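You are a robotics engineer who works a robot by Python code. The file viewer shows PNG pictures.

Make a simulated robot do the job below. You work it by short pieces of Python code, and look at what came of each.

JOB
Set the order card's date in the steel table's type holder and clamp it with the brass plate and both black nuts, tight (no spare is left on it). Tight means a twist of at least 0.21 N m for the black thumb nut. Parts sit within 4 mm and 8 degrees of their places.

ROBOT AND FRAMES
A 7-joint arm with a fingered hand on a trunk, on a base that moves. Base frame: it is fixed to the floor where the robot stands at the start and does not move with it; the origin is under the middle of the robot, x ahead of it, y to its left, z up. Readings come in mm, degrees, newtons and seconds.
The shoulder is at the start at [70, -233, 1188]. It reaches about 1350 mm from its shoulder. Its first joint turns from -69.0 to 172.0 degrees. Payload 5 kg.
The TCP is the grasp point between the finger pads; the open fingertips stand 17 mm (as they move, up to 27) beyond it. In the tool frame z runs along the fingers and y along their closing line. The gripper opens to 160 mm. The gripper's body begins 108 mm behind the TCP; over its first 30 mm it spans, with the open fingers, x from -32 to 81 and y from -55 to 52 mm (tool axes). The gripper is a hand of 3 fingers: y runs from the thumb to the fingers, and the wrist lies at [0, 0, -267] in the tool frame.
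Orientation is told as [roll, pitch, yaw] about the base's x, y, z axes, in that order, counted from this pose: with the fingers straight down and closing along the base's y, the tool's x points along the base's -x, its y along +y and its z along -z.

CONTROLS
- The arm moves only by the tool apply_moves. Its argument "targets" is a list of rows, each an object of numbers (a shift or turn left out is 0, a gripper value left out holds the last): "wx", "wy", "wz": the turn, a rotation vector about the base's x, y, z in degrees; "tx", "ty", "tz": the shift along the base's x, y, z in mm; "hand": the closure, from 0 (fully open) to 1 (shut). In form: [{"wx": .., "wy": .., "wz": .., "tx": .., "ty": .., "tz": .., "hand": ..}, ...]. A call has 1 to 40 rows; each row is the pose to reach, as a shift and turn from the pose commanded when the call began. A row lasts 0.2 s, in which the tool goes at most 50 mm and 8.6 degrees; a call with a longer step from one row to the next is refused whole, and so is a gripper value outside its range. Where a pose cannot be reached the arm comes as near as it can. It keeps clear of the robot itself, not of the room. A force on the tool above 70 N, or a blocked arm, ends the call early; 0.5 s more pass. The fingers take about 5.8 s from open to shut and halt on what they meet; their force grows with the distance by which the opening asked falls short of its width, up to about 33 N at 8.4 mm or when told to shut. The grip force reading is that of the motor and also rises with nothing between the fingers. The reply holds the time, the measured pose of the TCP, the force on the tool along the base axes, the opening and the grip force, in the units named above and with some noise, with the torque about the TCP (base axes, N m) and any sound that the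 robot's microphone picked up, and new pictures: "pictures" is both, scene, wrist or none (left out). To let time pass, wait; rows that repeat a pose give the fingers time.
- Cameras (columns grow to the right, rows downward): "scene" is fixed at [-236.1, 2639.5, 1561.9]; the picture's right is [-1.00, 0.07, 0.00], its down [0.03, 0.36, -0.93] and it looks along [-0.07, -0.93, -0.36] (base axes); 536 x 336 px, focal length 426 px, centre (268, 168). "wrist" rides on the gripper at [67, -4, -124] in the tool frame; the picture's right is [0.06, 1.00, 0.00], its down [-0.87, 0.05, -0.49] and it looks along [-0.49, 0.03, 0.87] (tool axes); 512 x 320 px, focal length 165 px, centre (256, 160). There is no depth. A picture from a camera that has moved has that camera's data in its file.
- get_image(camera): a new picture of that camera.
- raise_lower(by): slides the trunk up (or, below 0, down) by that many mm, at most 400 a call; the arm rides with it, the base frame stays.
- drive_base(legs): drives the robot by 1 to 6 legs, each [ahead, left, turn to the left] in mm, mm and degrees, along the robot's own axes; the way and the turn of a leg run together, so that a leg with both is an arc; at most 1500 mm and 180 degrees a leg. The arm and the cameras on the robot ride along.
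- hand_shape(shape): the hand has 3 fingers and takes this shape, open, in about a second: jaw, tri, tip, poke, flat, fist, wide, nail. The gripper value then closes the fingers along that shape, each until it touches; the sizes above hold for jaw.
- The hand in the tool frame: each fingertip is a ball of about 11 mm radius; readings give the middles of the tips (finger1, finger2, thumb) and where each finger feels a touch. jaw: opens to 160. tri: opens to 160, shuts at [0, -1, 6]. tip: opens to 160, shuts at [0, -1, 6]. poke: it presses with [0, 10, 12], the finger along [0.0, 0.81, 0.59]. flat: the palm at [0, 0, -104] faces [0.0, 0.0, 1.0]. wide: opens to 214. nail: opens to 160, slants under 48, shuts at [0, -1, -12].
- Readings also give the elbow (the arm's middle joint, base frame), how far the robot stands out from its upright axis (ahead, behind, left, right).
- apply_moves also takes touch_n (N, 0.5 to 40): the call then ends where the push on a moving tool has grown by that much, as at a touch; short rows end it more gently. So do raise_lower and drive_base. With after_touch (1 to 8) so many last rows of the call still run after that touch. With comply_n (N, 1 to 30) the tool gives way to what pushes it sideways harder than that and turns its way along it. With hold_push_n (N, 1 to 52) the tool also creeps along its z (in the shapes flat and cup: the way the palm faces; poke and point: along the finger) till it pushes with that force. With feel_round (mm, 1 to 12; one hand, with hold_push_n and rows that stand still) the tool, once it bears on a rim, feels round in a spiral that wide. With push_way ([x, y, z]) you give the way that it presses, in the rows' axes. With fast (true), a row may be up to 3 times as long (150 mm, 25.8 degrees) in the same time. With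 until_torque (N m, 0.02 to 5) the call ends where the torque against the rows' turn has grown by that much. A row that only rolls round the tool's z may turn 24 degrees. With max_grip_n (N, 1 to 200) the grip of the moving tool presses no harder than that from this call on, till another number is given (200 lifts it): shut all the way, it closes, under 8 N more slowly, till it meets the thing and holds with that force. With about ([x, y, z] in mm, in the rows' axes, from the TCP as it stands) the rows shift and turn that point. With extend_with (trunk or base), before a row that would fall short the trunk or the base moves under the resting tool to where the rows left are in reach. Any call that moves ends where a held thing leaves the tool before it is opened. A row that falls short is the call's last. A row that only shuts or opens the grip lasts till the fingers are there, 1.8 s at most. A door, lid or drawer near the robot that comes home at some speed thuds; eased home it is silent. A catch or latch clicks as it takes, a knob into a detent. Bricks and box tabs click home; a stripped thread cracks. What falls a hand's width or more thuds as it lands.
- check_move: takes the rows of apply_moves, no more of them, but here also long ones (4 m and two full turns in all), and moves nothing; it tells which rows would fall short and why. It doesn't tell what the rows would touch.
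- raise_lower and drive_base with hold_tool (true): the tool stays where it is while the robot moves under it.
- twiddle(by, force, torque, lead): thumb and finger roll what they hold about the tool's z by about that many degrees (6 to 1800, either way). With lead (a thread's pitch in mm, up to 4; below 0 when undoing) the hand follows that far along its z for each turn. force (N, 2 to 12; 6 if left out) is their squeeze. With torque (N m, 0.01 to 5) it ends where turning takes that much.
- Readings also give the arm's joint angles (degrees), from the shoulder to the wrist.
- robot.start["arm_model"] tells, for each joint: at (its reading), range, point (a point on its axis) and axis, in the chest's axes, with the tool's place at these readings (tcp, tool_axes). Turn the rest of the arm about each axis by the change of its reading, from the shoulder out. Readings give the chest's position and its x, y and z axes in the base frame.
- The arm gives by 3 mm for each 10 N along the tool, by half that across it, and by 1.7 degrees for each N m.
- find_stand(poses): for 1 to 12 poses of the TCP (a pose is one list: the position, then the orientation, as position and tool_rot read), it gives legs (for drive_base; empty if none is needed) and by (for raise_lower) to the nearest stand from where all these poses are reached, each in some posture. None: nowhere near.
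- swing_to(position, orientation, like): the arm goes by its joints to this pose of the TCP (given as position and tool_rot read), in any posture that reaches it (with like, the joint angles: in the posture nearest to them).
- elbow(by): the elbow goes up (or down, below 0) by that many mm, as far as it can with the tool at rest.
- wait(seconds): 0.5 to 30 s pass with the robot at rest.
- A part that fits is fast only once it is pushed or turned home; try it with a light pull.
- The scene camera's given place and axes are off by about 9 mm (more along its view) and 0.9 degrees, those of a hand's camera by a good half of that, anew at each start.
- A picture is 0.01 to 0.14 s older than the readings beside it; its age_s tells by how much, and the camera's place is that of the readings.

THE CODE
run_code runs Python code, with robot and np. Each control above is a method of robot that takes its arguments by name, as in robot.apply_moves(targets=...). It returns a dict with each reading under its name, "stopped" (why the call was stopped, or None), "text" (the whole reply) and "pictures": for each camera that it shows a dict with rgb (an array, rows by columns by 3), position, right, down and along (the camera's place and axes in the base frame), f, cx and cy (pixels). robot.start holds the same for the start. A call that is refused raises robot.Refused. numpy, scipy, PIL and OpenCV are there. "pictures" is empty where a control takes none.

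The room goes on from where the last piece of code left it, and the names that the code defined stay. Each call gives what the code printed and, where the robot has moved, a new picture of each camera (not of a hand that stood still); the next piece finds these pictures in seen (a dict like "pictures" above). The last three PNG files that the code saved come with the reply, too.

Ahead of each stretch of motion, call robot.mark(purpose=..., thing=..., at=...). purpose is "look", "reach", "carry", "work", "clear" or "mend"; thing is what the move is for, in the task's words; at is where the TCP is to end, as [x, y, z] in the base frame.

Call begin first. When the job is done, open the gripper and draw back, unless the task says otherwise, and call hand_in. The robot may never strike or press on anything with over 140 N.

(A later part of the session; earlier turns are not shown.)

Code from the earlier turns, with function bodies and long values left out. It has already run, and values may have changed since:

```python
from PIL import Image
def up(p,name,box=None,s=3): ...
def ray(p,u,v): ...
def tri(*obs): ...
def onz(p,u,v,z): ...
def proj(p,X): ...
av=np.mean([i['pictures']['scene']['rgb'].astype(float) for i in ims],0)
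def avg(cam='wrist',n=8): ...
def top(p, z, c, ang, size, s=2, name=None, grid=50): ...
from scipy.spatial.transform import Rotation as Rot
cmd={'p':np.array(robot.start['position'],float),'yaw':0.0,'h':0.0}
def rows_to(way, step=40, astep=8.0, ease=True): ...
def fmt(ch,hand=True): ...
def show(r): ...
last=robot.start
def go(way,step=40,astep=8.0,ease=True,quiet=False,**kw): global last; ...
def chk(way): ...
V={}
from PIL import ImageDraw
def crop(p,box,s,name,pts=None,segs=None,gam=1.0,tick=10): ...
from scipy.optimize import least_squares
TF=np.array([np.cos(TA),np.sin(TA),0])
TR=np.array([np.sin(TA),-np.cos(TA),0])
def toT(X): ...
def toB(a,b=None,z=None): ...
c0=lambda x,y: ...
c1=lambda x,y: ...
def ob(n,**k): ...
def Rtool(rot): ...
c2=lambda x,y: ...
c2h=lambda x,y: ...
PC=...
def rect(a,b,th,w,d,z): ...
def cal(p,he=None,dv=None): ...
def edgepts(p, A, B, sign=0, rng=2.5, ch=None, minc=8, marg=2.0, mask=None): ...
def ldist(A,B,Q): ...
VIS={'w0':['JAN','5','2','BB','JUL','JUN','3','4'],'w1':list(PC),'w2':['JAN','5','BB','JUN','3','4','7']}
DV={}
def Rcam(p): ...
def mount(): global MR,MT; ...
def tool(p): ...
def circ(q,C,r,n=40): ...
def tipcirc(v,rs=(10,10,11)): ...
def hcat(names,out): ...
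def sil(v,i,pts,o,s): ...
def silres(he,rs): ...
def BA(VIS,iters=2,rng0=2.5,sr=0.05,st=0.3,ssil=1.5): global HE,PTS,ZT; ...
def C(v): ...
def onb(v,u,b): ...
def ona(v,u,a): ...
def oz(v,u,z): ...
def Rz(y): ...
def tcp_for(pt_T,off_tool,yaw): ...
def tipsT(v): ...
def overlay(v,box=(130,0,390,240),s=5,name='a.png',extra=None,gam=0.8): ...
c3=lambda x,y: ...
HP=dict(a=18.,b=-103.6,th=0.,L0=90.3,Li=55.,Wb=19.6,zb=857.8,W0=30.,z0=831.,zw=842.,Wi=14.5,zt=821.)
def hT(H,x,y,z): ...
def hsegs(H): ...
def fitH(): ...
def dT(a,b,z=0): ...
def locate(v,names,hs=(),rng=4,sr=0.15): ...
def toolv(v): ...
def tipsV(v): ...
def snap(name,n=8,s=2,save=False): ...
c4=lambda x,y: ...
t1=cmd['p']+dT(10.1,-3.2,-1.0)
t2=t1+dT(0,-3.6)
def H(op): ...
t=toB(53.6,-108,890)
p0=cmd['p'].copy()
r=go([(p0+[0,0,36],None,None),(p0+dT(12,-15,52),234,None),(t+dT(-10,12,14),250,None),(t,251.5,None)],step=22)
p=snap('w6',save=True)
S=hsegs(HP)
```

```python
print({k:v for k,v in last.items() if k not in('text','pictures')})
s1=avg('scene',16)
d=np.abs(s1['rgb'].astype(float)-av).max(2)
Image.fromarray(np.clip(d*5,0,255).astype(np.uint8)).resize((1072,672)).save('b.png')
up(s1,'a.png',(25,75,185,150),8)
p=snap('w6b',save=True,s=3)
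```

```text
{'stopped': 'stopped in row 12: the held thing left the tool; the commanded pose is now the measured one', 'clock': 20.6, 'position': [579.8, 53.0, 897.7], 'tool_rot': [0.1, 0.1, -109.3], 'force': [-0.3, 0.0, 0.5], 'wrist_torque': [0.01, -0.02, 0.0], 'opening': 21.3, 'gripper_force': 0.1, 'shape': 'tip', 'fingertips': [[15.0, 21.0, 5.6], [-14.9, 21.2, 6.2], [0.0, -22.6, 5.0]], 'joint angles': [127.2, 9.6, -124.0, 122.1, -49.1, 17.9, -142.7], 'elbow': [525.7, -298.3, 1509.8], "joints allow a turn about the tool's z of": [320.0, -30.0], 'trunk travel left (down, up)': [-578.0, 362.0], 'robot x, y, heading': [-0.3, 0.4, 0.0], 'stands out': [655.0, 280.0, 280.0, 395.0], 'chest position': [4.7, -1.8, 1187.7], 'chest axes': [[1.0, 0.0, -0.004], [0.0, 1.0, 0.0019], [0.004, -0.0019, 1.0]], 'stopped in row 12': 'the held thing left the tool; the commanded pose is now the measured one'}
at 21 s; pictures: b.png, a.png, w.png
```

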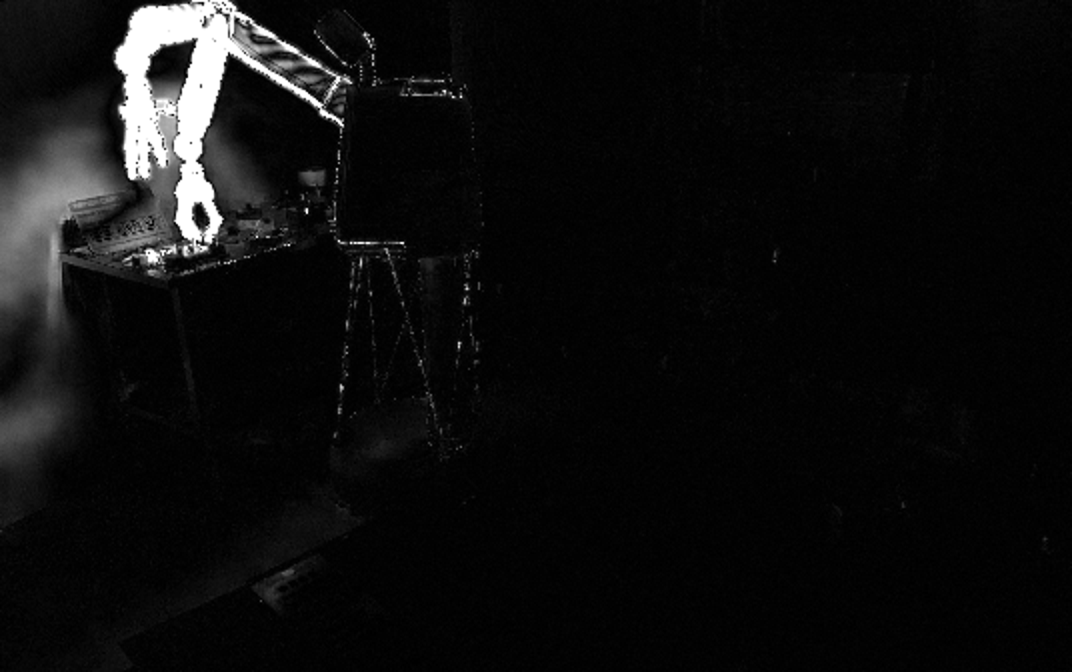

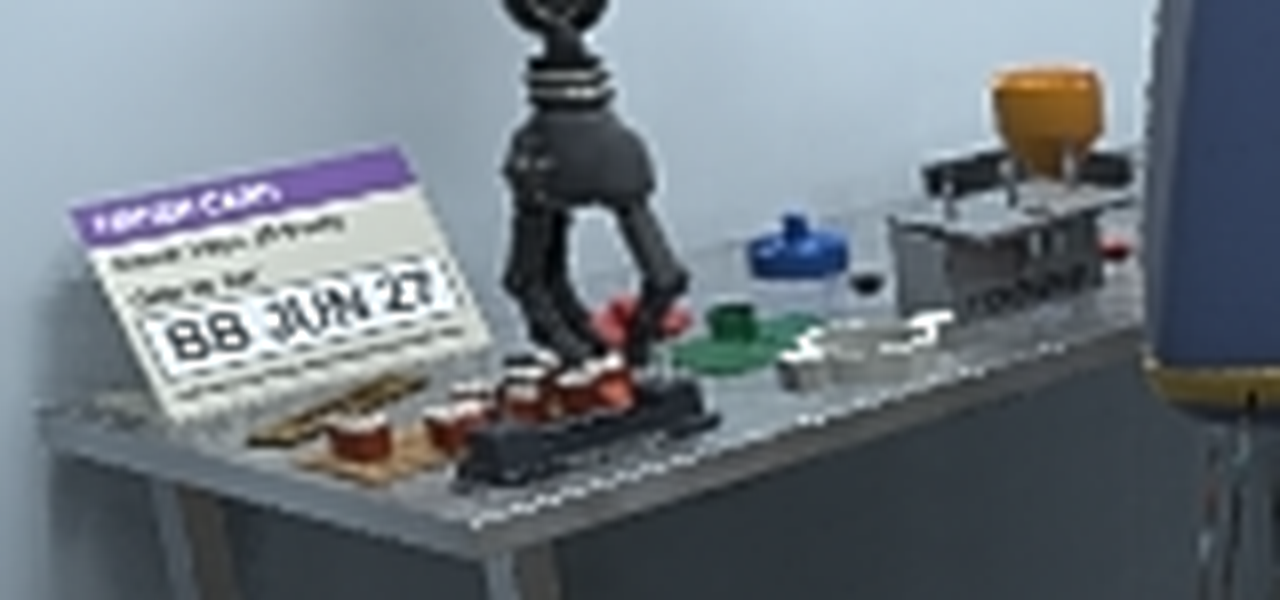

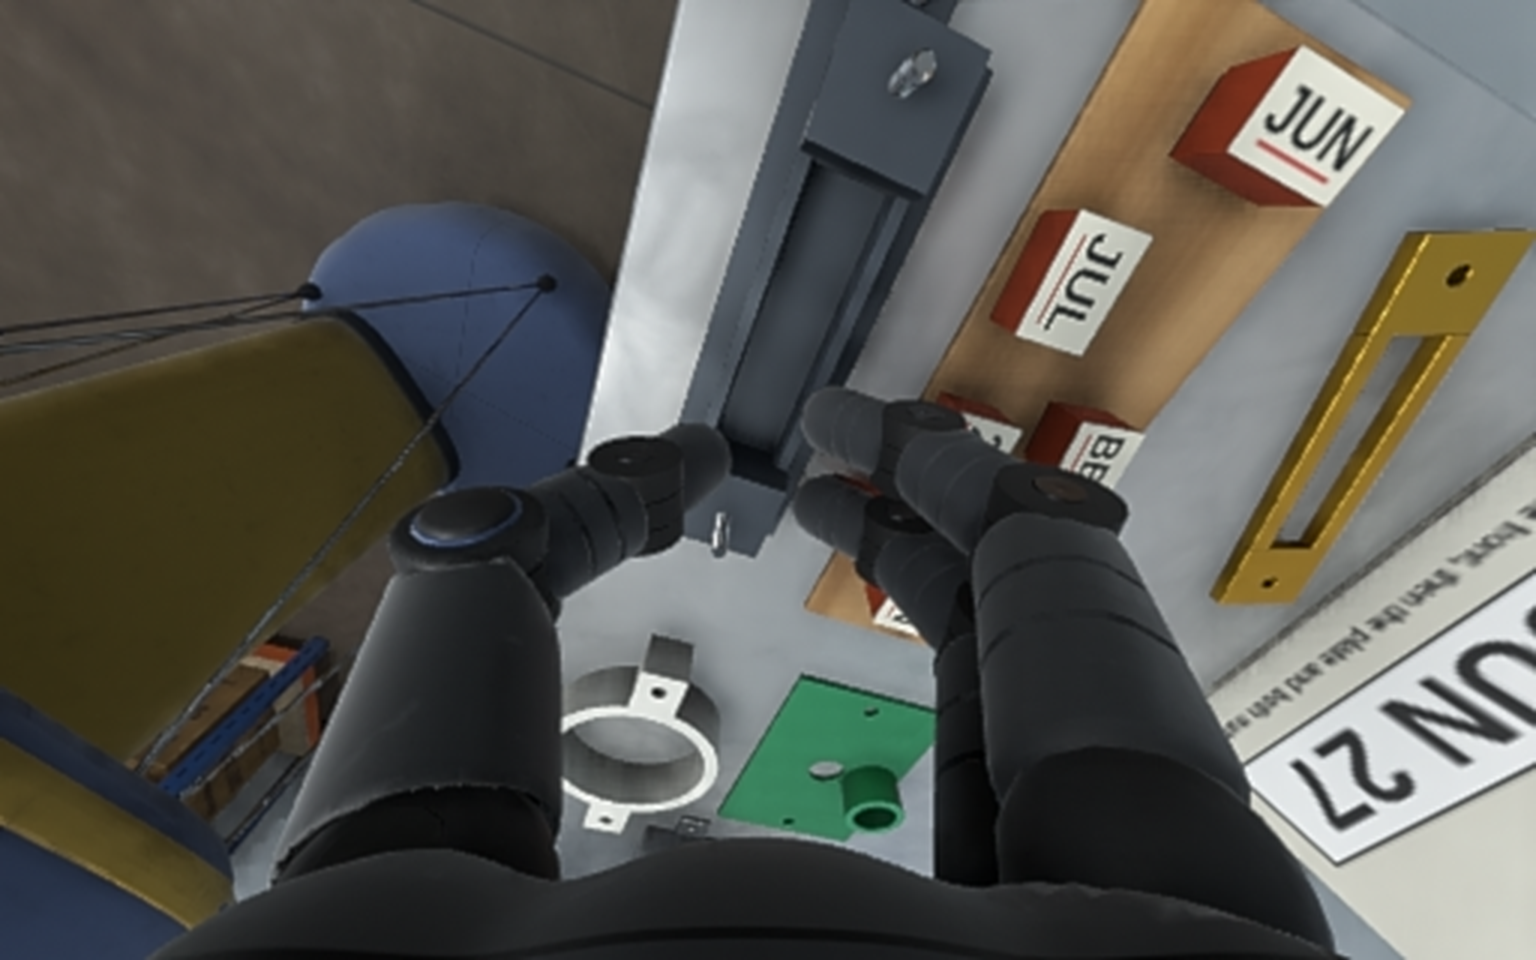

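```python
t=toB(115,-42,905)
robot.mark(purpose='mend',thing='type piece 7',at=t.tolist())
r=go([(cmd['p']+dT(15,25,12),None,None),(t,245,H(40))],step=22)
p=snap('w7',save=True,s=3)
top(C('w7'),850,toB(40,-20,0),-36.7,(300,240),4,'a.png');
```

```text
{'stopped': None, 'clock': 22.3, 'position': [586.6, -37.8, 906.4], 'tool_rot': [0.1, 0.1, -115.3], 'force': [-1.3, 0.1, 0.8], 'wrist_torque': [-0.01, 0.0, 0.0], 'opening': 39.7, 'gripper_force': 0.0, 'fingertips': [[14.4, 30.1, 6.6], [-14.9, 30.7, 6.6], [0.4, -32.5, 5.2]], 'joint angles': [129.4, 18.2, -128.1, 126.3, -50.1, 16.8, -143.3]}
{"joints allow a turn about the tool's z of": [320.0, -30.0]}
at 22 s; pictures: scene, wrist, w.png, a.png
```

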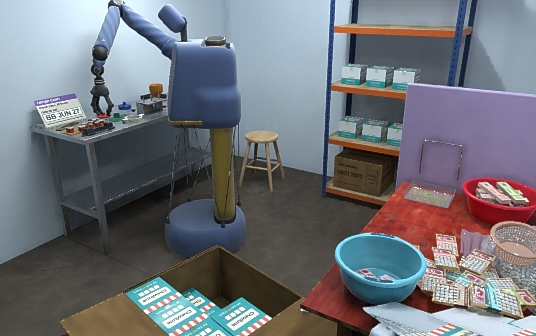

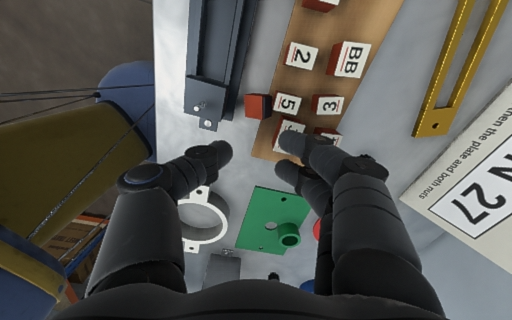

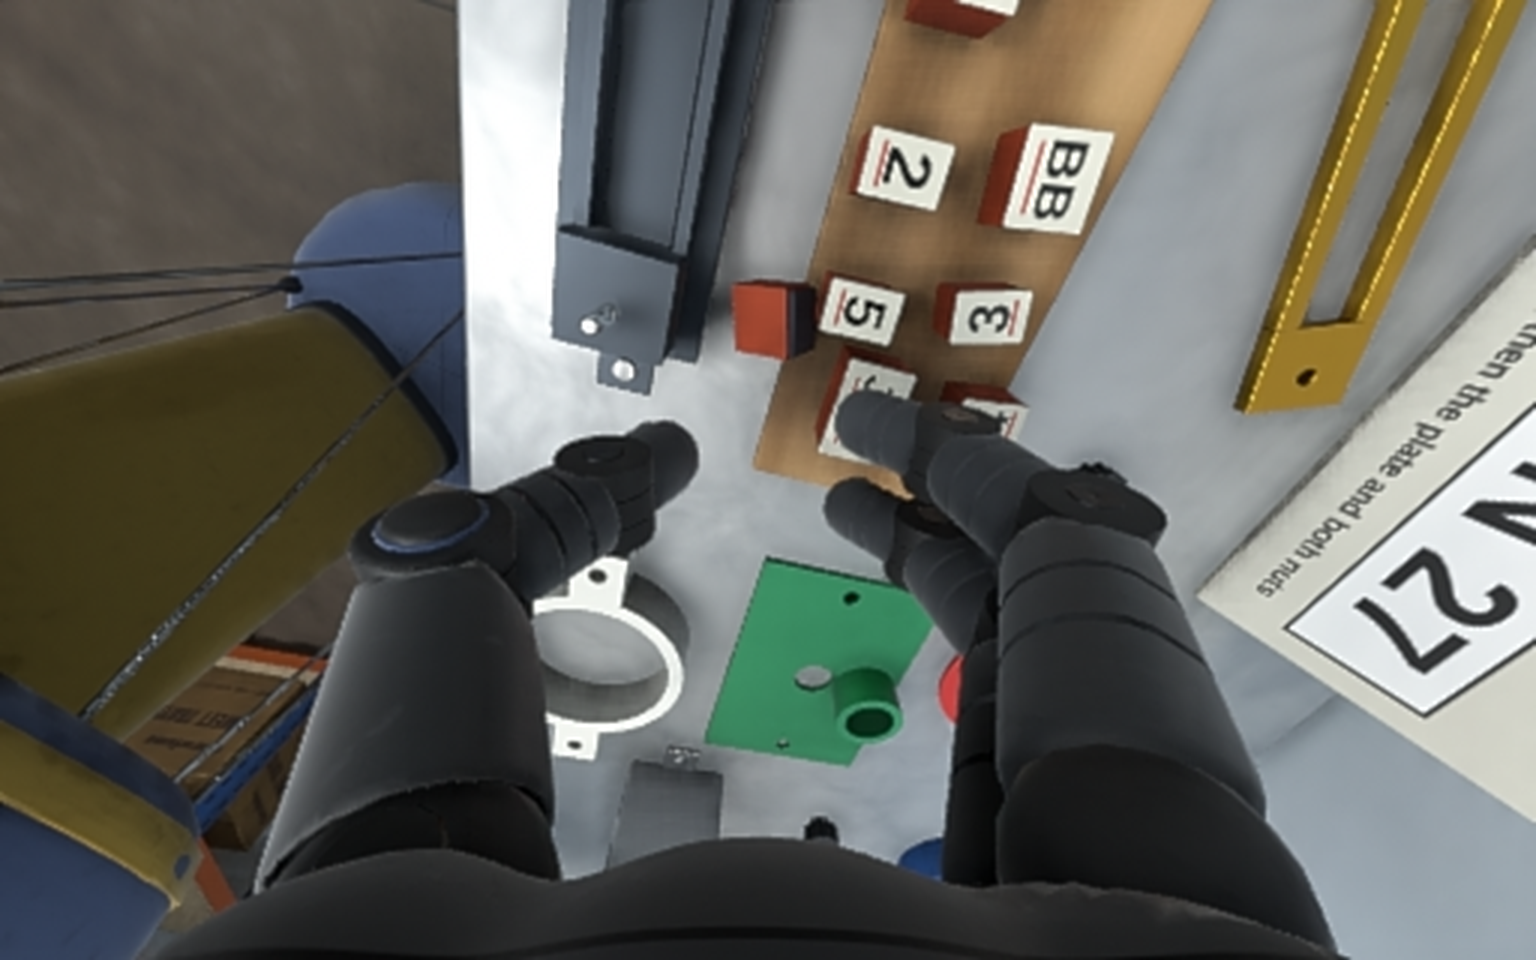

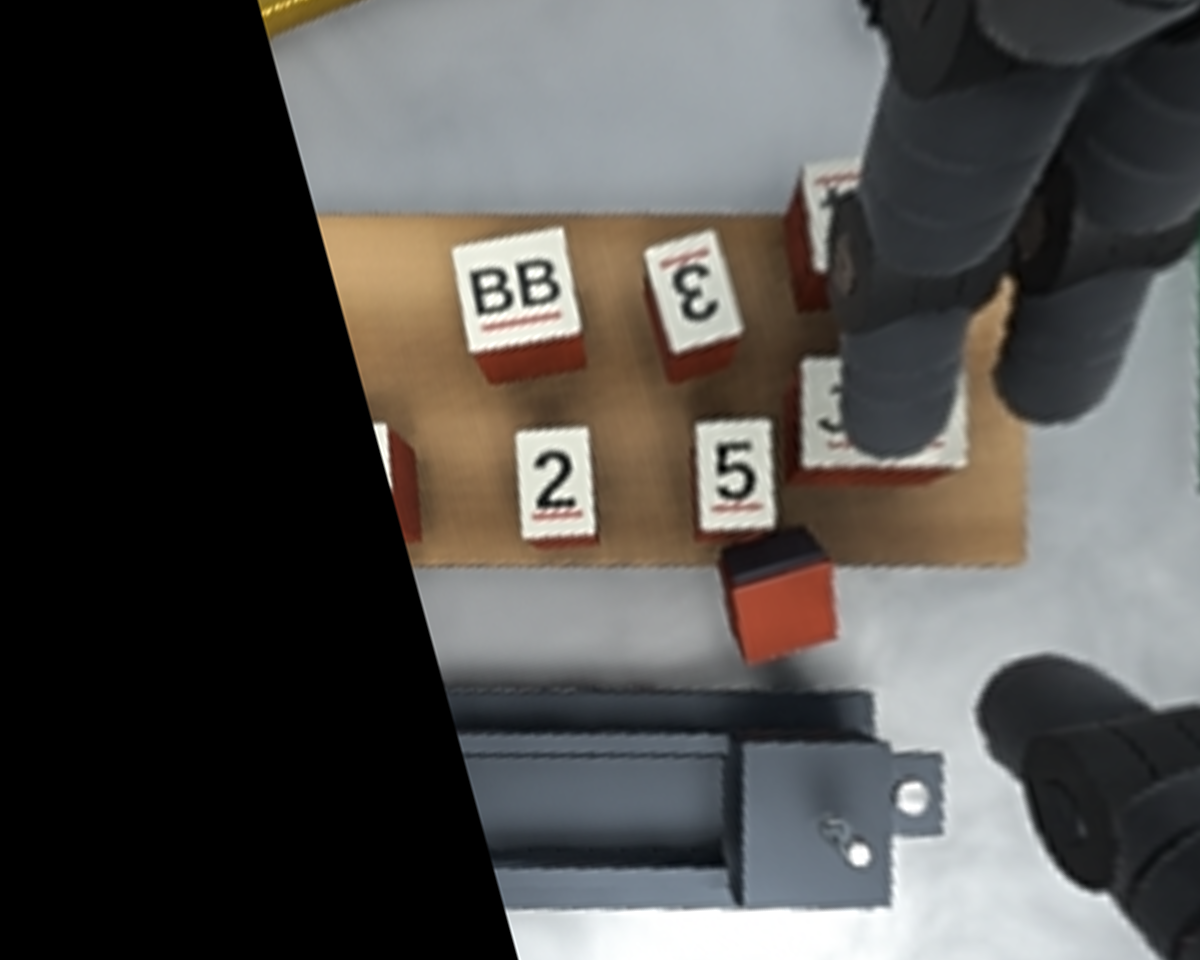

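```python
locate('w7',['BB','2','3'],['Rin','RB','RF','Rout','woB'])
crop(V['w7'],(232,80,312,135),16,'a.png',gam=0.6,tick=5)
up(s1,'b.png',(85,110,125,135),24)
up({'rgb':av.astype(np.uint8)},'c.png',(85,110,125,135),24)
```

```text
w7 dv [ 0.38 -0.12 -0.02  0.68 -0.17  0.35] med 0.12780305477237197 tcp T [115.86 -42.56 905.24] vs reading [-0.91  0.15 -0.85] vs cmd [ 0.86 -0.56  0.24]
at 22 s; pictures: a.png, b.png, c.png
```

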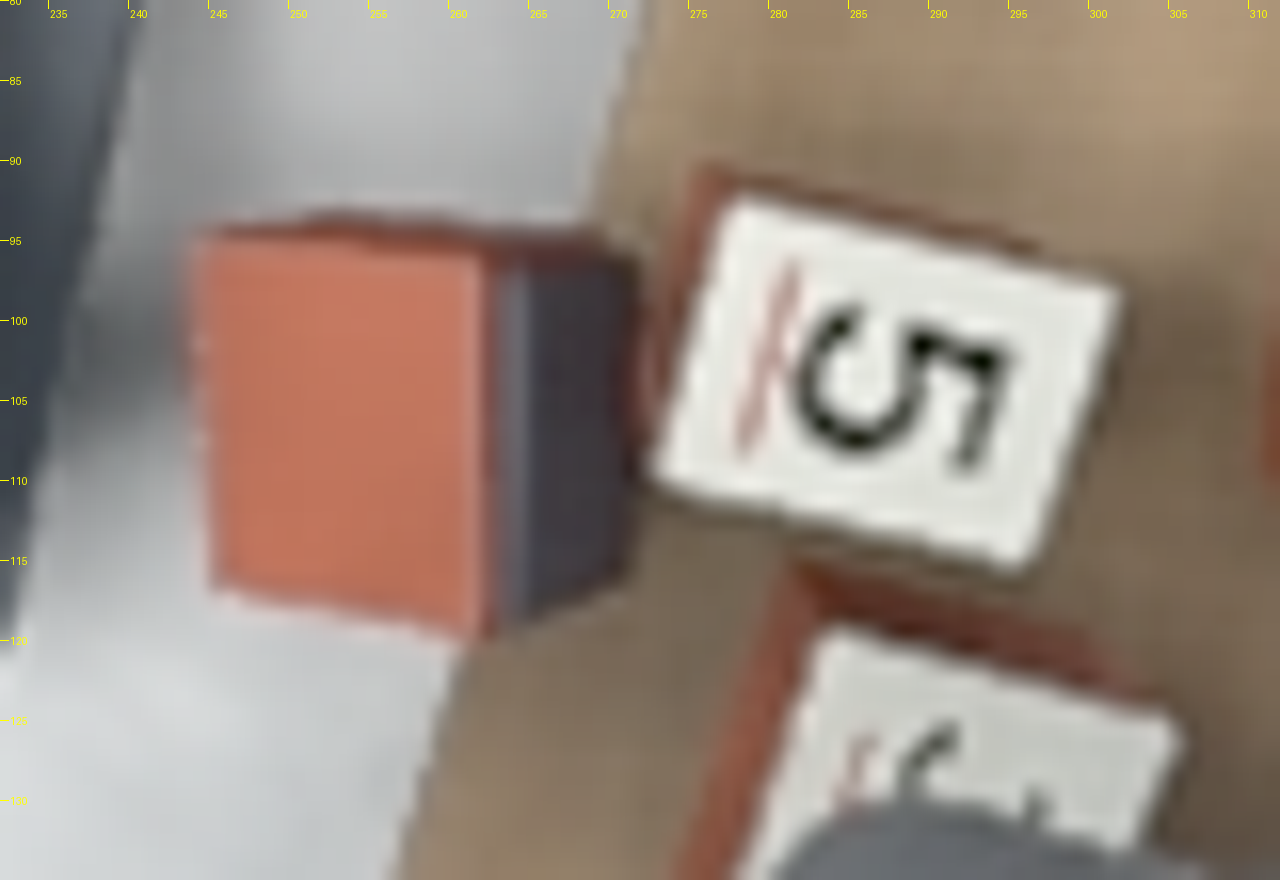

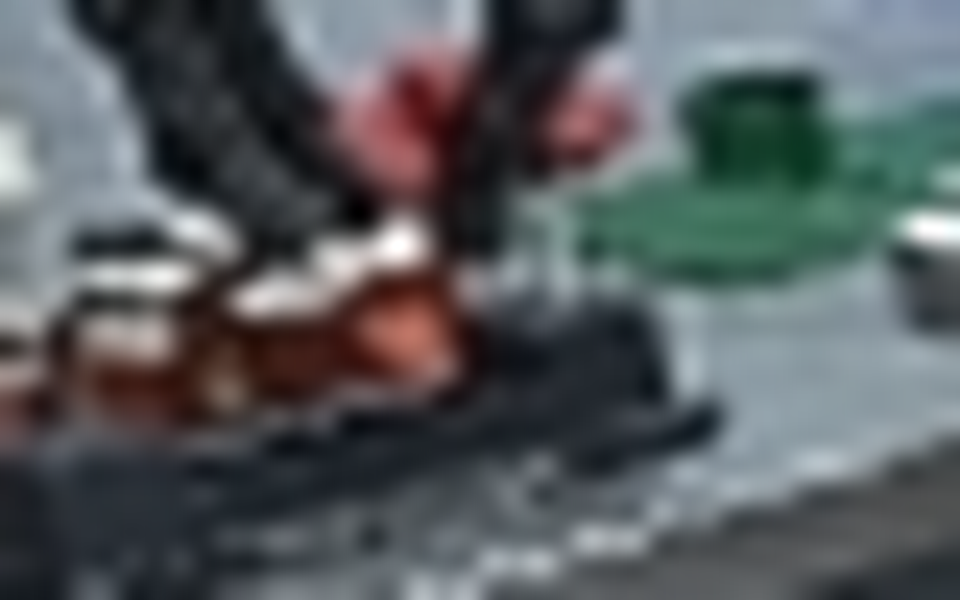

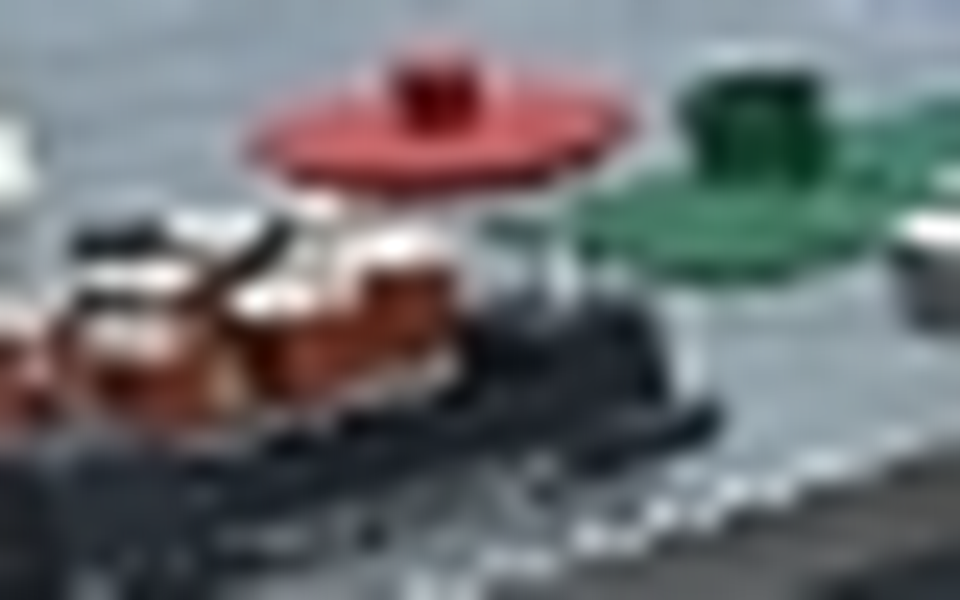

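```python
ca=lambda x,y:(232+x/16,80+y/16)
# box frame: x = right(depth 26), y = toward foot, z = up (18)
def boxfit(h,pad):
    M=np.array([[-13,0,9],[13,0,9],[13,h,9],[-13,h,9],[-12.3,h+pad,-8.3],[12.3,h+pad,-8.3],[-13,0,-9]])
    U=np.array([ca(187,233),ca(208,592),ca(490,645),ca(487,247),ca(642,256),ca(630,580),ca(320,206)])
    def X(x): return M@Rot.from_euler('xyz',x[3:],degrees=True).as_matrix().T+x[:3]
    s=least_squares(lambda x:(proj(C('w7'),toB(X(x)))-U).ravel(),[85,-60,832,20,0,15])
    print(h,pad,s.x,s.fun.std());return X(s.x)
for h in (24,26,28): print(boxfit(h,1.5))
# tray edge heights
print(oz('w7',(755/3,467/3),824),oz('w2',c2(1006,82),824),toT(tri((C('w7'),755/3,467/3),(C('w2'),*c2(1006,82)))[0]))
q=C('w6')
print('JUN',toT(tri((C('w6'),1171/3,155/3),(C('w2'),*c2(372,1268)))[0]),toT(tri((C('w6'),1228/3,151/3),(C('w2'),*c2(372,1340)))[0]))
```

```text
24 1.5 [ 88.08 -58.59 831.22  31.08  -1.1   15.55] 0.5400272752598505
[[ 76.66 -66.59 838.68]
 [101.71 -59.62 839.18]
 [ 95.97 -39.88 851.57]
 [ 70.92 -46.85 851.07]
 [ 69.12 -36.75 837.04]
 [ 92.82 -30.16 837.51]
 [ 74.46 -57.56 823.27]]
26 1.5 [ 89.16 -58.88 825.24  33.61  -1.13  15.8 ] 0.398945228718009
[[ 77.87 -67.25 832.48]
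 [102.88 -60.17 832.99]
 [ 96.71 -39.41 847.38]
 [ 71.7  -46.49 846.87]
 [ 69.68 -35.81 833.31]
 [ 93.35 -29.11 833.79]
 [ 75.44 -57.58 817.49]]
28 1.5 [ 90.17 -59.07 819.53  36.34  -1.23  16.13] 0.4321435041505825
[[ 79.02 -67.85 826.5 ]
 [103.99 -60.63 827.05]
 [ 97.38 -39.06 843.64]
 [ 72.41 -46.28 843.09]
 [ 70.17 -35.   830.06]
 [ 93.8  -28.17 830.59]
 [ 76.36 -57.51 812.  ]]
[156.87 -37.61 824.  ] [157.77 -38.31 824.  ] [157.05 -37.85 824.7 ]
JUN [-78.76  -4.95 826.2 ] [-78.42  -5.07 852.1 ]
at 22 s; pictures: none, as the robot has not moved
```

```python
locate('w6',['JUN'],['Lin','LB','LF','Rin','Rout','btF','btB'])
def topT(v,z,c,size,s,name=None):
    im=Image.fromarray(top(C(v),z,toB(c[0],c[1],0),-36.7,size,s));d=ImageDraw.Draw(im)
    g=50 if size[0]>200 else 10
    for a in range(-500,900,g):
        x=(a-c[0])*s+im.width/2;d.line([(x,0),(x,8)],fill=(255,255,0));d.text((x+2,8),str(a),fill=(255,255,0))
        y=-(a-c[1])*s+im.height/2;d.line([(0,y),(8,y)],fill=(255,255,0));d.text((10,y-5),str(a),fill=(255,255,0))
    if name: im.save(name)
topT('w7',821,(200,0),(600,440),2,'a.png')
topT('w0',821,(150,50),(640,560),2,'b.png')
# general-orientation motion helpers
def Ry(y): return Rot.from_euler('z',y,degrees=True)
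F0=Rot.from_matrix(np.diag([-1.,1,-1]))
def dirT(ang): return np.cos(np.radians(ang))*TR+np.sin(np.radians(ang))*TF
def tiltR(axang,alpha,dyaw=18):
    # pinch axis along table angle axang (fingers on its + side); lean by alpha toward axang-90
    return Rot.from_rotvec(dirT(axang)*alpha,degrees=True)*Ry(143.3+axang+dyaw)
for ax in (0,-30,-60):
  for al in (56,-18):
    R=tiltR(ax,al);print(ax,al,(R*F0).as_matrix()[:,2],robot.find_stand(poses=[list(toB(172,-62,840))+list(R.as_euler('xyz',degrees=True))])['text'])
```

```text
w6 dv [ 0.07  0.28 -0.   -1.03  0.1   0.21] med 0.16051071779333423 tcp T [  48.07 -102.86  897.39] vs reading [ 0.14 -0.27 -0.22] vs cmd [ 0.65 -0.76 -0.31]
0 56 [ 0.66 -0.5  -0.56] legs: [[-150.0, 0.0, 0.0]]
by: 0.0
0 -18 [-0.25  0.18 -0.95] legs: []
by: 0.0
-30 56 [ 0.33 -0.76 -0.56] legs: [[0.0, 0.0, 15.0]]
by: 0.0
-30 -18 [-0.12  0.28 -0.95] legs: []
by: 0.0
-60 56 [-0.1  -0.82 -0.56] legs: []
by: 100.0
-60 -18 [ 0.04  0.31 -0.95] legs: []
by: 0.0
at 22 s; pictures: scene, wrist, a.png, b.png
```

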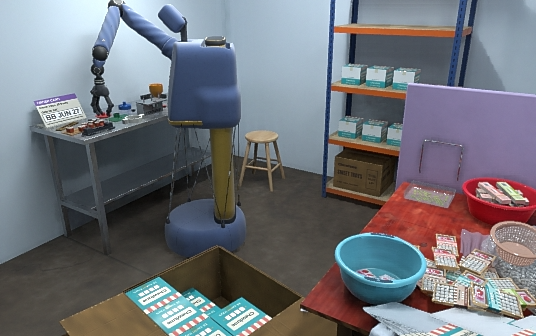

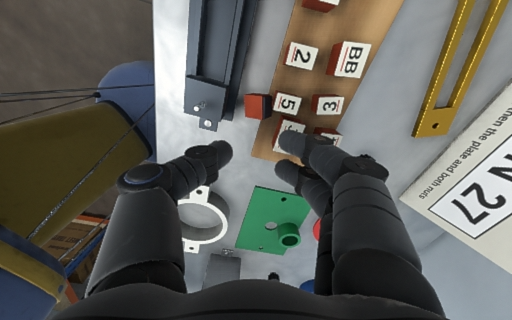

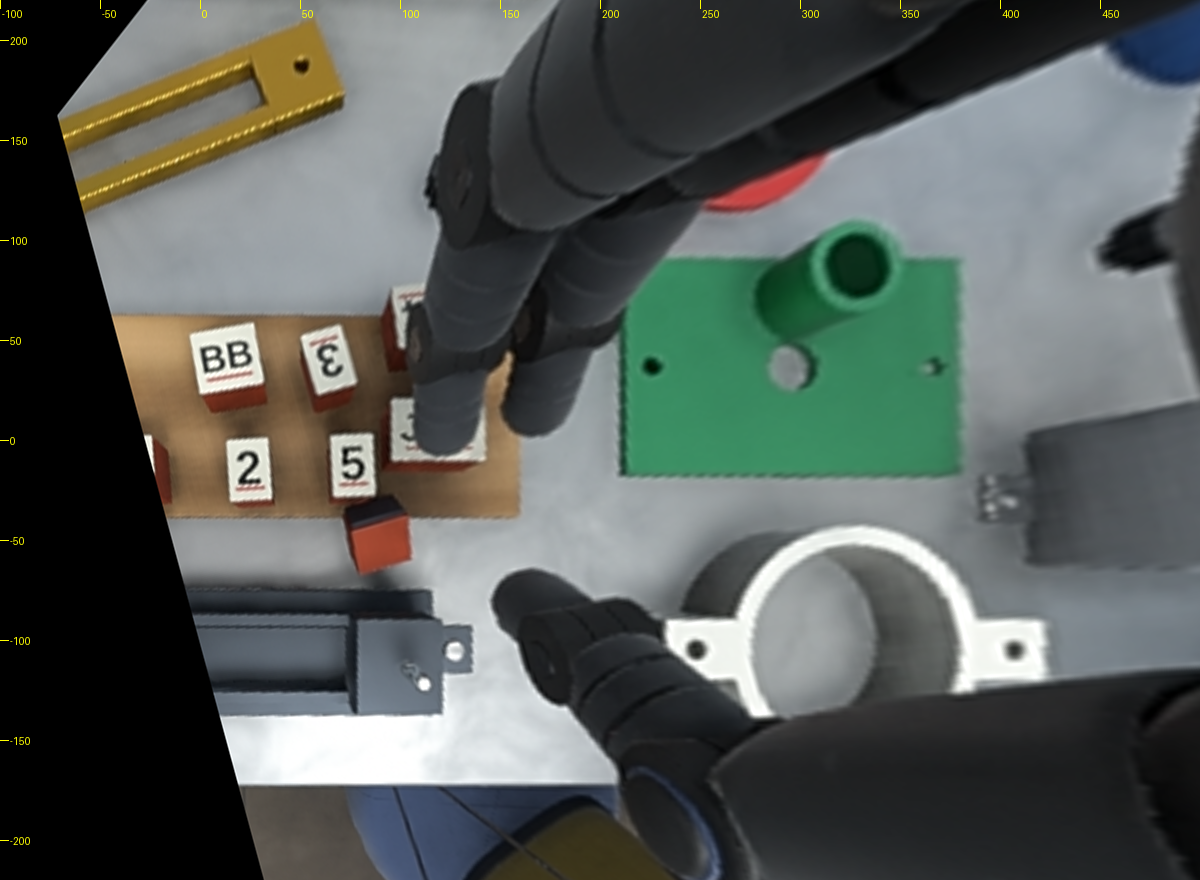

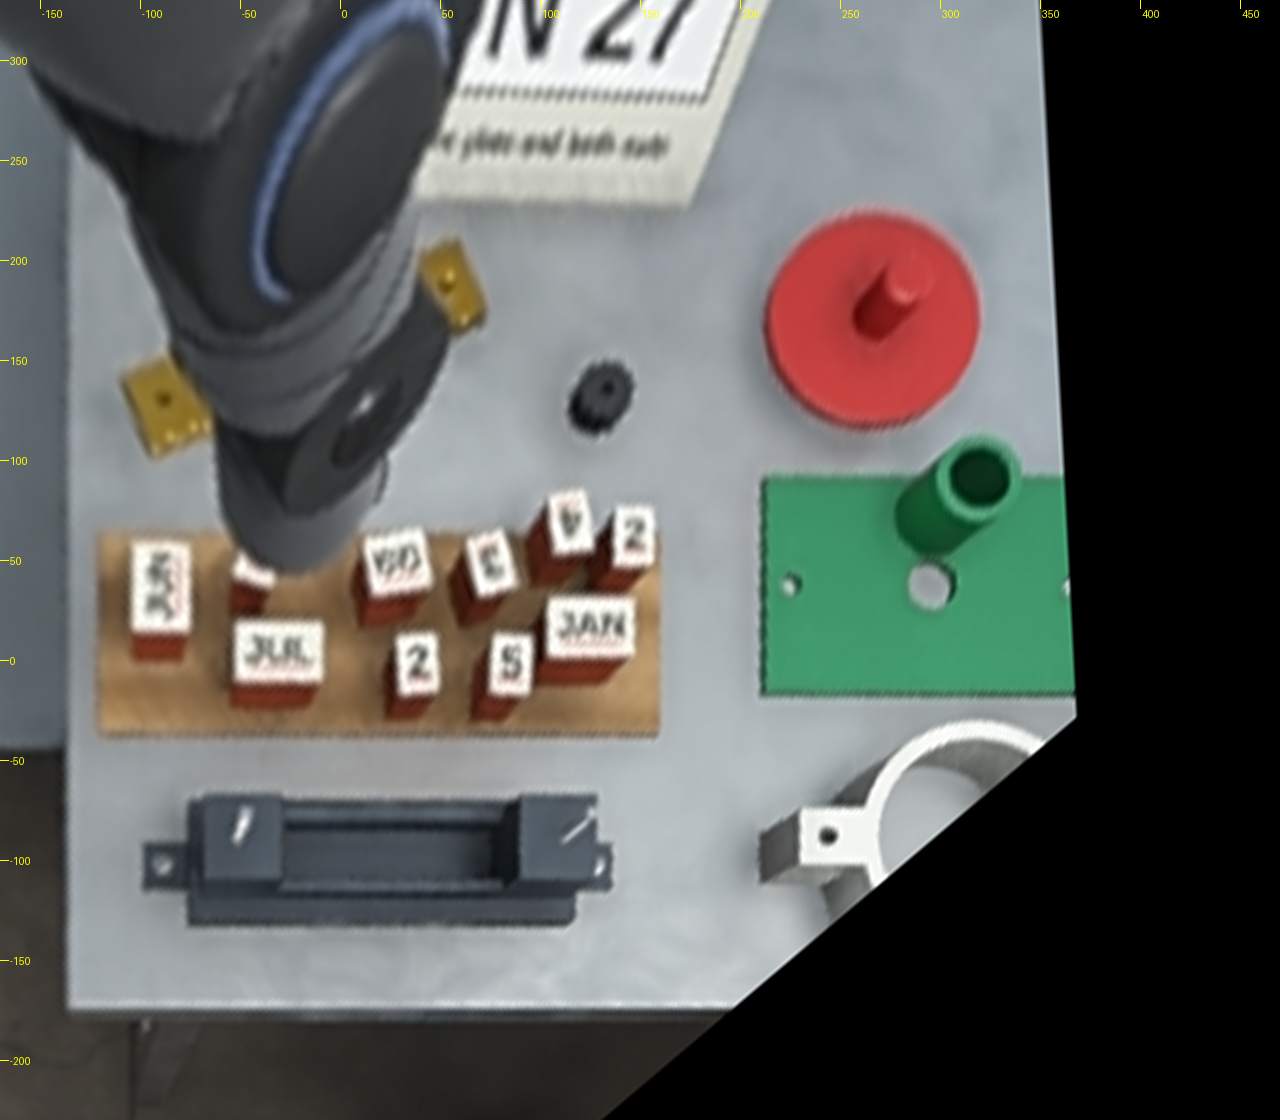

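```python
from scipy.spatial.transform import Slerp
def chk2(way):
    R0=cmd.get('R') or Ry(cmd['yaw']);rows=[]
    for p,R in way:
        w=(R*R0.inv()).as_rotvec(degrees=True);d=p-cmd['p'];rows.append(dict(zip(['tx','ty','tz','wx','wy','wz'],map(float,np.r_[d,w]))))
    print(robot.check_move(targets=rows)['text'])
for ax in (-85,-75,-65):
    P=toB(70,125,840)
    chk2([(toB(86,-48,880),Ry(159)),(P,tiltR(ax,0)),(P,tiltR(ax,30)),(P,tiltR(ax,57))])
X=boxfit(25,1.5);c7=(X[0]+X[2])/2+(X[6]-X[0])/2;print(c7)
t=toB(c7[0],c7[1],872)+7*dirT(15.7-90)
robot.mark(purpose='mend',thing='type piece 7',at=[t[0],t[1],842])
r=go([(t,159,H(34))],step=20)
p=snap('w8');locate('w8',['3','2'],[]);print(tipsV('w8'))
overlay('w8',(150,30,370,230),6,extra=proj(C('w8'),toB(X)))
```

```text
would fall short: row 4 (row 4: joint 3, 5 at its end (1 is at the shoulder); short by 1.0 mm and 21.0 degrees; the last pose is in reach with the trunk moved by 350.0 mm; with extend_with the robot looks for a place from which the rows are in reach)
fingertips at the last pose, as now bent (base frame): [[718.0, -103.0, 856.0], [717.0, -85.0, 832.0], [774.0, -116.0, 828.0]]
would fall short: row 4 (row 4: joint 3, 5 at its end (1 is at the shoulder); short by 2.0 mm and 16.0 degrees; no clear posture reaches the last pose from here; it does with the base 200.0 mm ahead and 0.0 to the left; it does with the tool turned by [11.0, -8.0, 6.0] degrees about the base axes; with extend_with the robot looks for a place from which the rows are in reach)
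fingertips at the last pose, as now bent (base frame): [[719.0, -109.0, 856.0], [715.0, -91.0, 832.0], [776.0, -111.0, 828.0]]
would fall short: row 4 (row 4: joint 3, 5 at its end (1 is at the shoulder); short by 1.0 mm and 12.0 degrees; no clear posture reaches the last pose from here; it does with the base 200.0 mm ahead and 0.0 to the left; it does with the tool turned by [3.0, -9.0, 12.0] degrees about the base axes; with extend_with the robot looks for a place from which the rows are in reach)
fingertips at the last pose, as now bent (base frame): [[721.0, -113.0, 856.0], [714.0, -96.0, 832.0], [778.0, -106.0, 828.0]]
25 1.5 [ 88.63 -58.75 828.21  32.31  -1.1   15.66] 0.44825709289030813
[ 85.65 -48.61 834.89]
{'stopped': None, 'clock': 25.0, 'position': [592.2, -6.3, 871.6], 'tool_rot': [0.2, -0.1, 158.8], 'force': [-0.7, -0.6, 0.1], 'wrist_torque': [-0.02, 0.03, 0.0], 'opening': 35.1, 'gripper_force': 0.0, 'fingertips': [[14.4, 27.8, 5.8], [-15.0, 27.0, 5.7], [0.6, -29.0, 4.7]], 'joint angles': [121.6, 17.2, -122.5, 123.5, -55.9, 13.6, -57.2]}
{"joints allow a turn about the tool's z of": [230.0, -120.0]}
w8 dv [-0.03 -0.17  0.11  1.31 -0.33  0.22] med 0.08710481015386909 tcp T [ 88.39 -56.6  871.65] vs reading [ 0.8   0.39 -0.31] vs cmd [ 0.85 -1.26 -0.35]
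[[111.37 -35.34 865.87]
 [118.42 -63.89 866.04]
 [ 60.29 -63.75 866.89]]
at 25 s; pictures: scene, wrist, a.png
```

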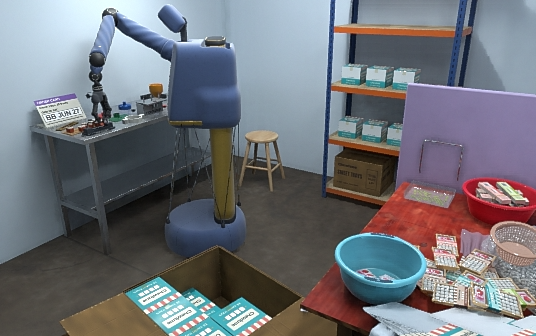

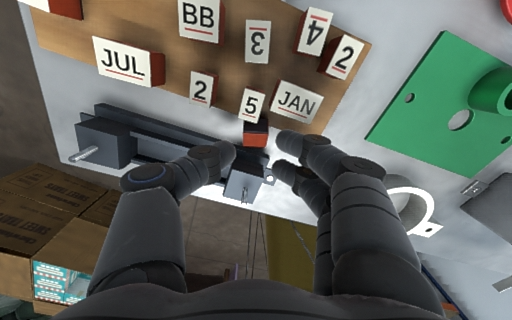

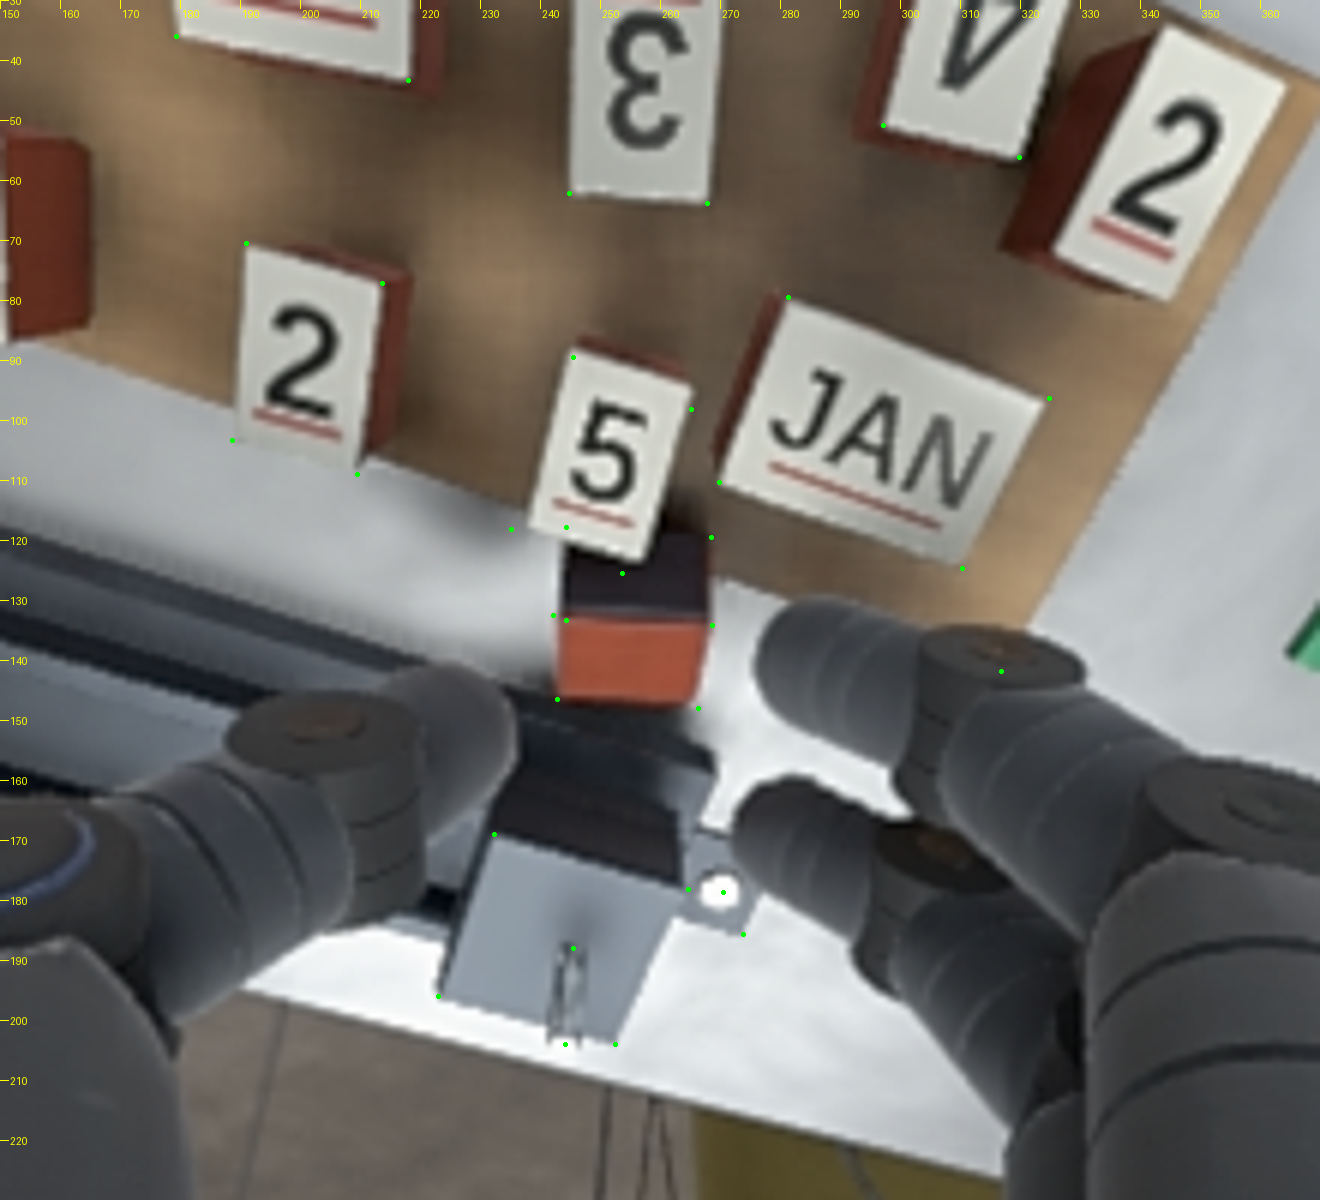

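```python
for ax in (-110,-95,-55,-45,-35,-20,0,20,45,70,90):
    P=toB(60,125,840);print(ax,end=' ')
    R0=Ry(cmd['yaw']);rows=[]
    for p_,R in [(P,tiltR(ax,0)),(P,tiltR(ax,30)),(P,tiltR(ax,57)),(P,tiltR(ax,-18))]:
        w=(R*R0.inv()).as_rotvec(degrees=True);rows.append(dict(zip(['tx','ty','tz','wx','wy','wz'],map(float,np.r_[p_-cmd['p'],w]))))
    print(robot.check_move(targets=rows)['text'].split('\n')[0][:330])
```

```text
-110 would fall short: row 3, 4 (row 3: joint 3, 5 at its end (1 is at the shoulder); short by 1.0 mm and 22.0 degrees; another posture of the arm reaches the last pose; with extend_with the robot looks for a place from which the rows are in reach)
-95 would fall short: row 3, 4 (row 3: joint 3, 5 at its end (1 is at the shoulder); short by 1.0 mm and 20.0 degrees; another posture of the arm reaches the last pose; with extend_with the robot looks for a place from which the rows are in reach)
-55 would fall short: row 3 (row 3: joint 3, 5 at its end (1 is at the shoulder); short by 1.0 mm and 7.0 degrees; another posture of the arm reaches the last pose; with extend_with the robot looks for a place from which the rows are in reach)
-45 would fall short: row 3 (row 3: joint 3, 5 at its end (1 is at the shoulder); short by 1.0 mm and 3.0 degrees; another posture of the arm reaches the last pose; with extend_with the robot looks for a place from which the rows are in reach)
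-35 every row is in reach
-20 every row is in reach
0 every row is in reach
20 every row is in reach
45 every row is in reach
70 would fall short: row 3 (row 3: joint 3, 7 at its end (1 is at the shoulder); short by 2.0 mm and 4.0 degrees; another posture of the arm reaches the last pose; with extend_with the robot looks for a place from which the rows are in reach)
90 would fall short: row 3, 4 (row 3: joint 3, 7 at its end (1 is at the shoulder); short by 1.0 mm and 30.0 degrees; another posture of the arm reaches the last pose; with extend_with the robot looks for a place from which the rows are in reach)
at 25 s; pictures: scene, wrist
```

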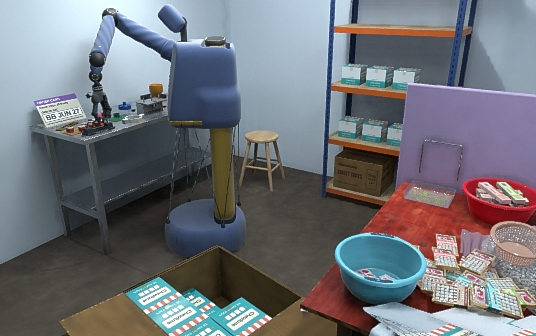

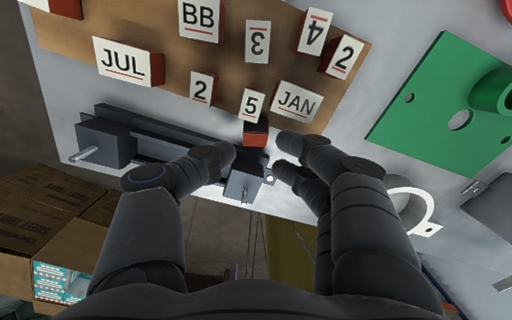

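```python
def toolray(v,u,x):
    o,R=toolv(v);a,d=ray(C(v),*u);a=R.T@(a-o);d=R.T@d;return a+d*(x-a[0])/d[0]
print([toolray('w8',u,x) for u,x in (((317,139),27),((364,164),29),((203,151),14),((142,174),17))])
t=cmd['p']+dT(-0.9,1.4);t[2]=842.2
r=go([(t+[0,0,18],None,None),(t,None,None)],step=5,touch_n=4)
if not r['stopped']:
    p=snap('w9');locate('w9',['3','2','JAN'],['RB','Rin']);print(tipsV('w9'))
    overlay('w9',(180,60,340,210),7,extra=proj(C('w9'),toB(X)))
```

```text
[array([ 27.  ,  44.24, -16.06]), array([ 29.  ,  56.96, -54.22]), array([ 14.  , -39.36, -21.07]), array([ 17.  , -60.97, -57.78])]
clock: 27.1
position: [596.1, -7.2, 844.2]
tool_rot: [0.3, 0.0, 158.9]
force: [-1.0, -0.7, 0.9]
wrist_torque: [-0.07, 0.03, 0.02]
opening: 35.1
gripper_force: 0.1
shape: tip
fingertips: [[14.4, 27.8, 5.8], [-15.0, 27.0, 5.7], [0.6, -29.0, 4.7]]
touch: [[14.5, 26.3, 17.6], -, -]
joint angles: [119.2, 16.7, -123.5, 122.8, -55.6, 11.1, -57.9]
elbow: [557.3, -362.3, 1437.2]
joints allow a turn about the tool's z of: [230.0, -120.0]
trunk travel left (down, up): [-578.0, 362.0]
robot x, y, heading: [-0.3, 0.4, 0.0]
stands out: [684.0, 280.0, 280.0, 459.0]
chest position: [5.0, -1.7, 1187.9]
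chest axes: [[1.0, 0.0, -0.0043], [0.0, 1.0, 0.0024], [0.0043, -0.0024, 1.0]]
stopped in row 7: the force on the tool changed by as much as was asked; the commanded pose now lies on the row's line, as far along as the tool got
at 27 s; pictures: scene, wrist
```

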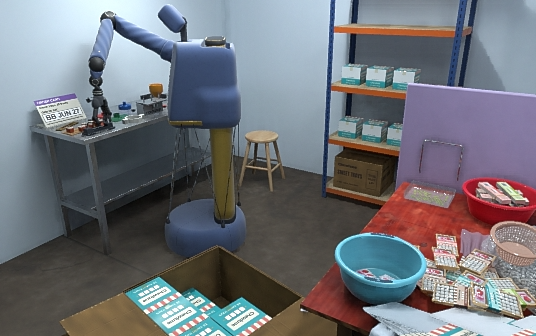

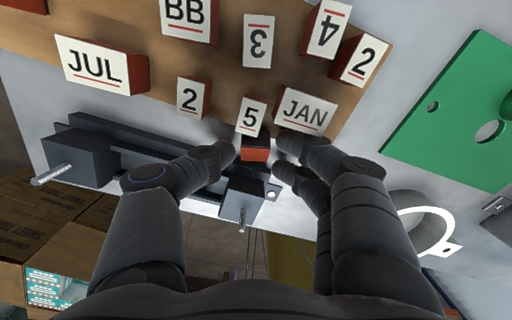

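```python
cmd['p']=np.array([t[0],t[1],last['position'][2]]);cmd['yaw']=159.
p=snap('w9');locate('w9',['3','2','JAN'],['RB','Rin']);print(tipsV('w9'))
o,R=toolv('w9');print('box in tool',(toB(X)-o)@R)
overlay('w9',(180,60,340,210),7,extra=proj(C('w9'),toB(X)))
```

```text
w9 dv [0.16 0.09 0.36 0.48 0.32 0.73] med 0.16644713865286226 tcp T [ 87.25 -54.06 843.88] vs reading [ 0.79 -0.01 -0.68] vs cmd [ 0.61 -0.12 -0.32]
[[110.29 -32.79 838.36]
 [117.31 -61.35 838.4 ]
 [ 59.17 -61.15 838.91]]
box in tool [[ -9.77 -13.11   8.18]
 [ -9.64  12.89   7.92]
 [ 11.51  12.65  -5.41]
 [ 11.38 -13.35  -5.15]
 [ 21.88 -12.57   8.68]
 [ 22.    12.03   8.43]
 [ -0.17 -13.01  23.4 ]]
at 27 s; pictures: a.png
```

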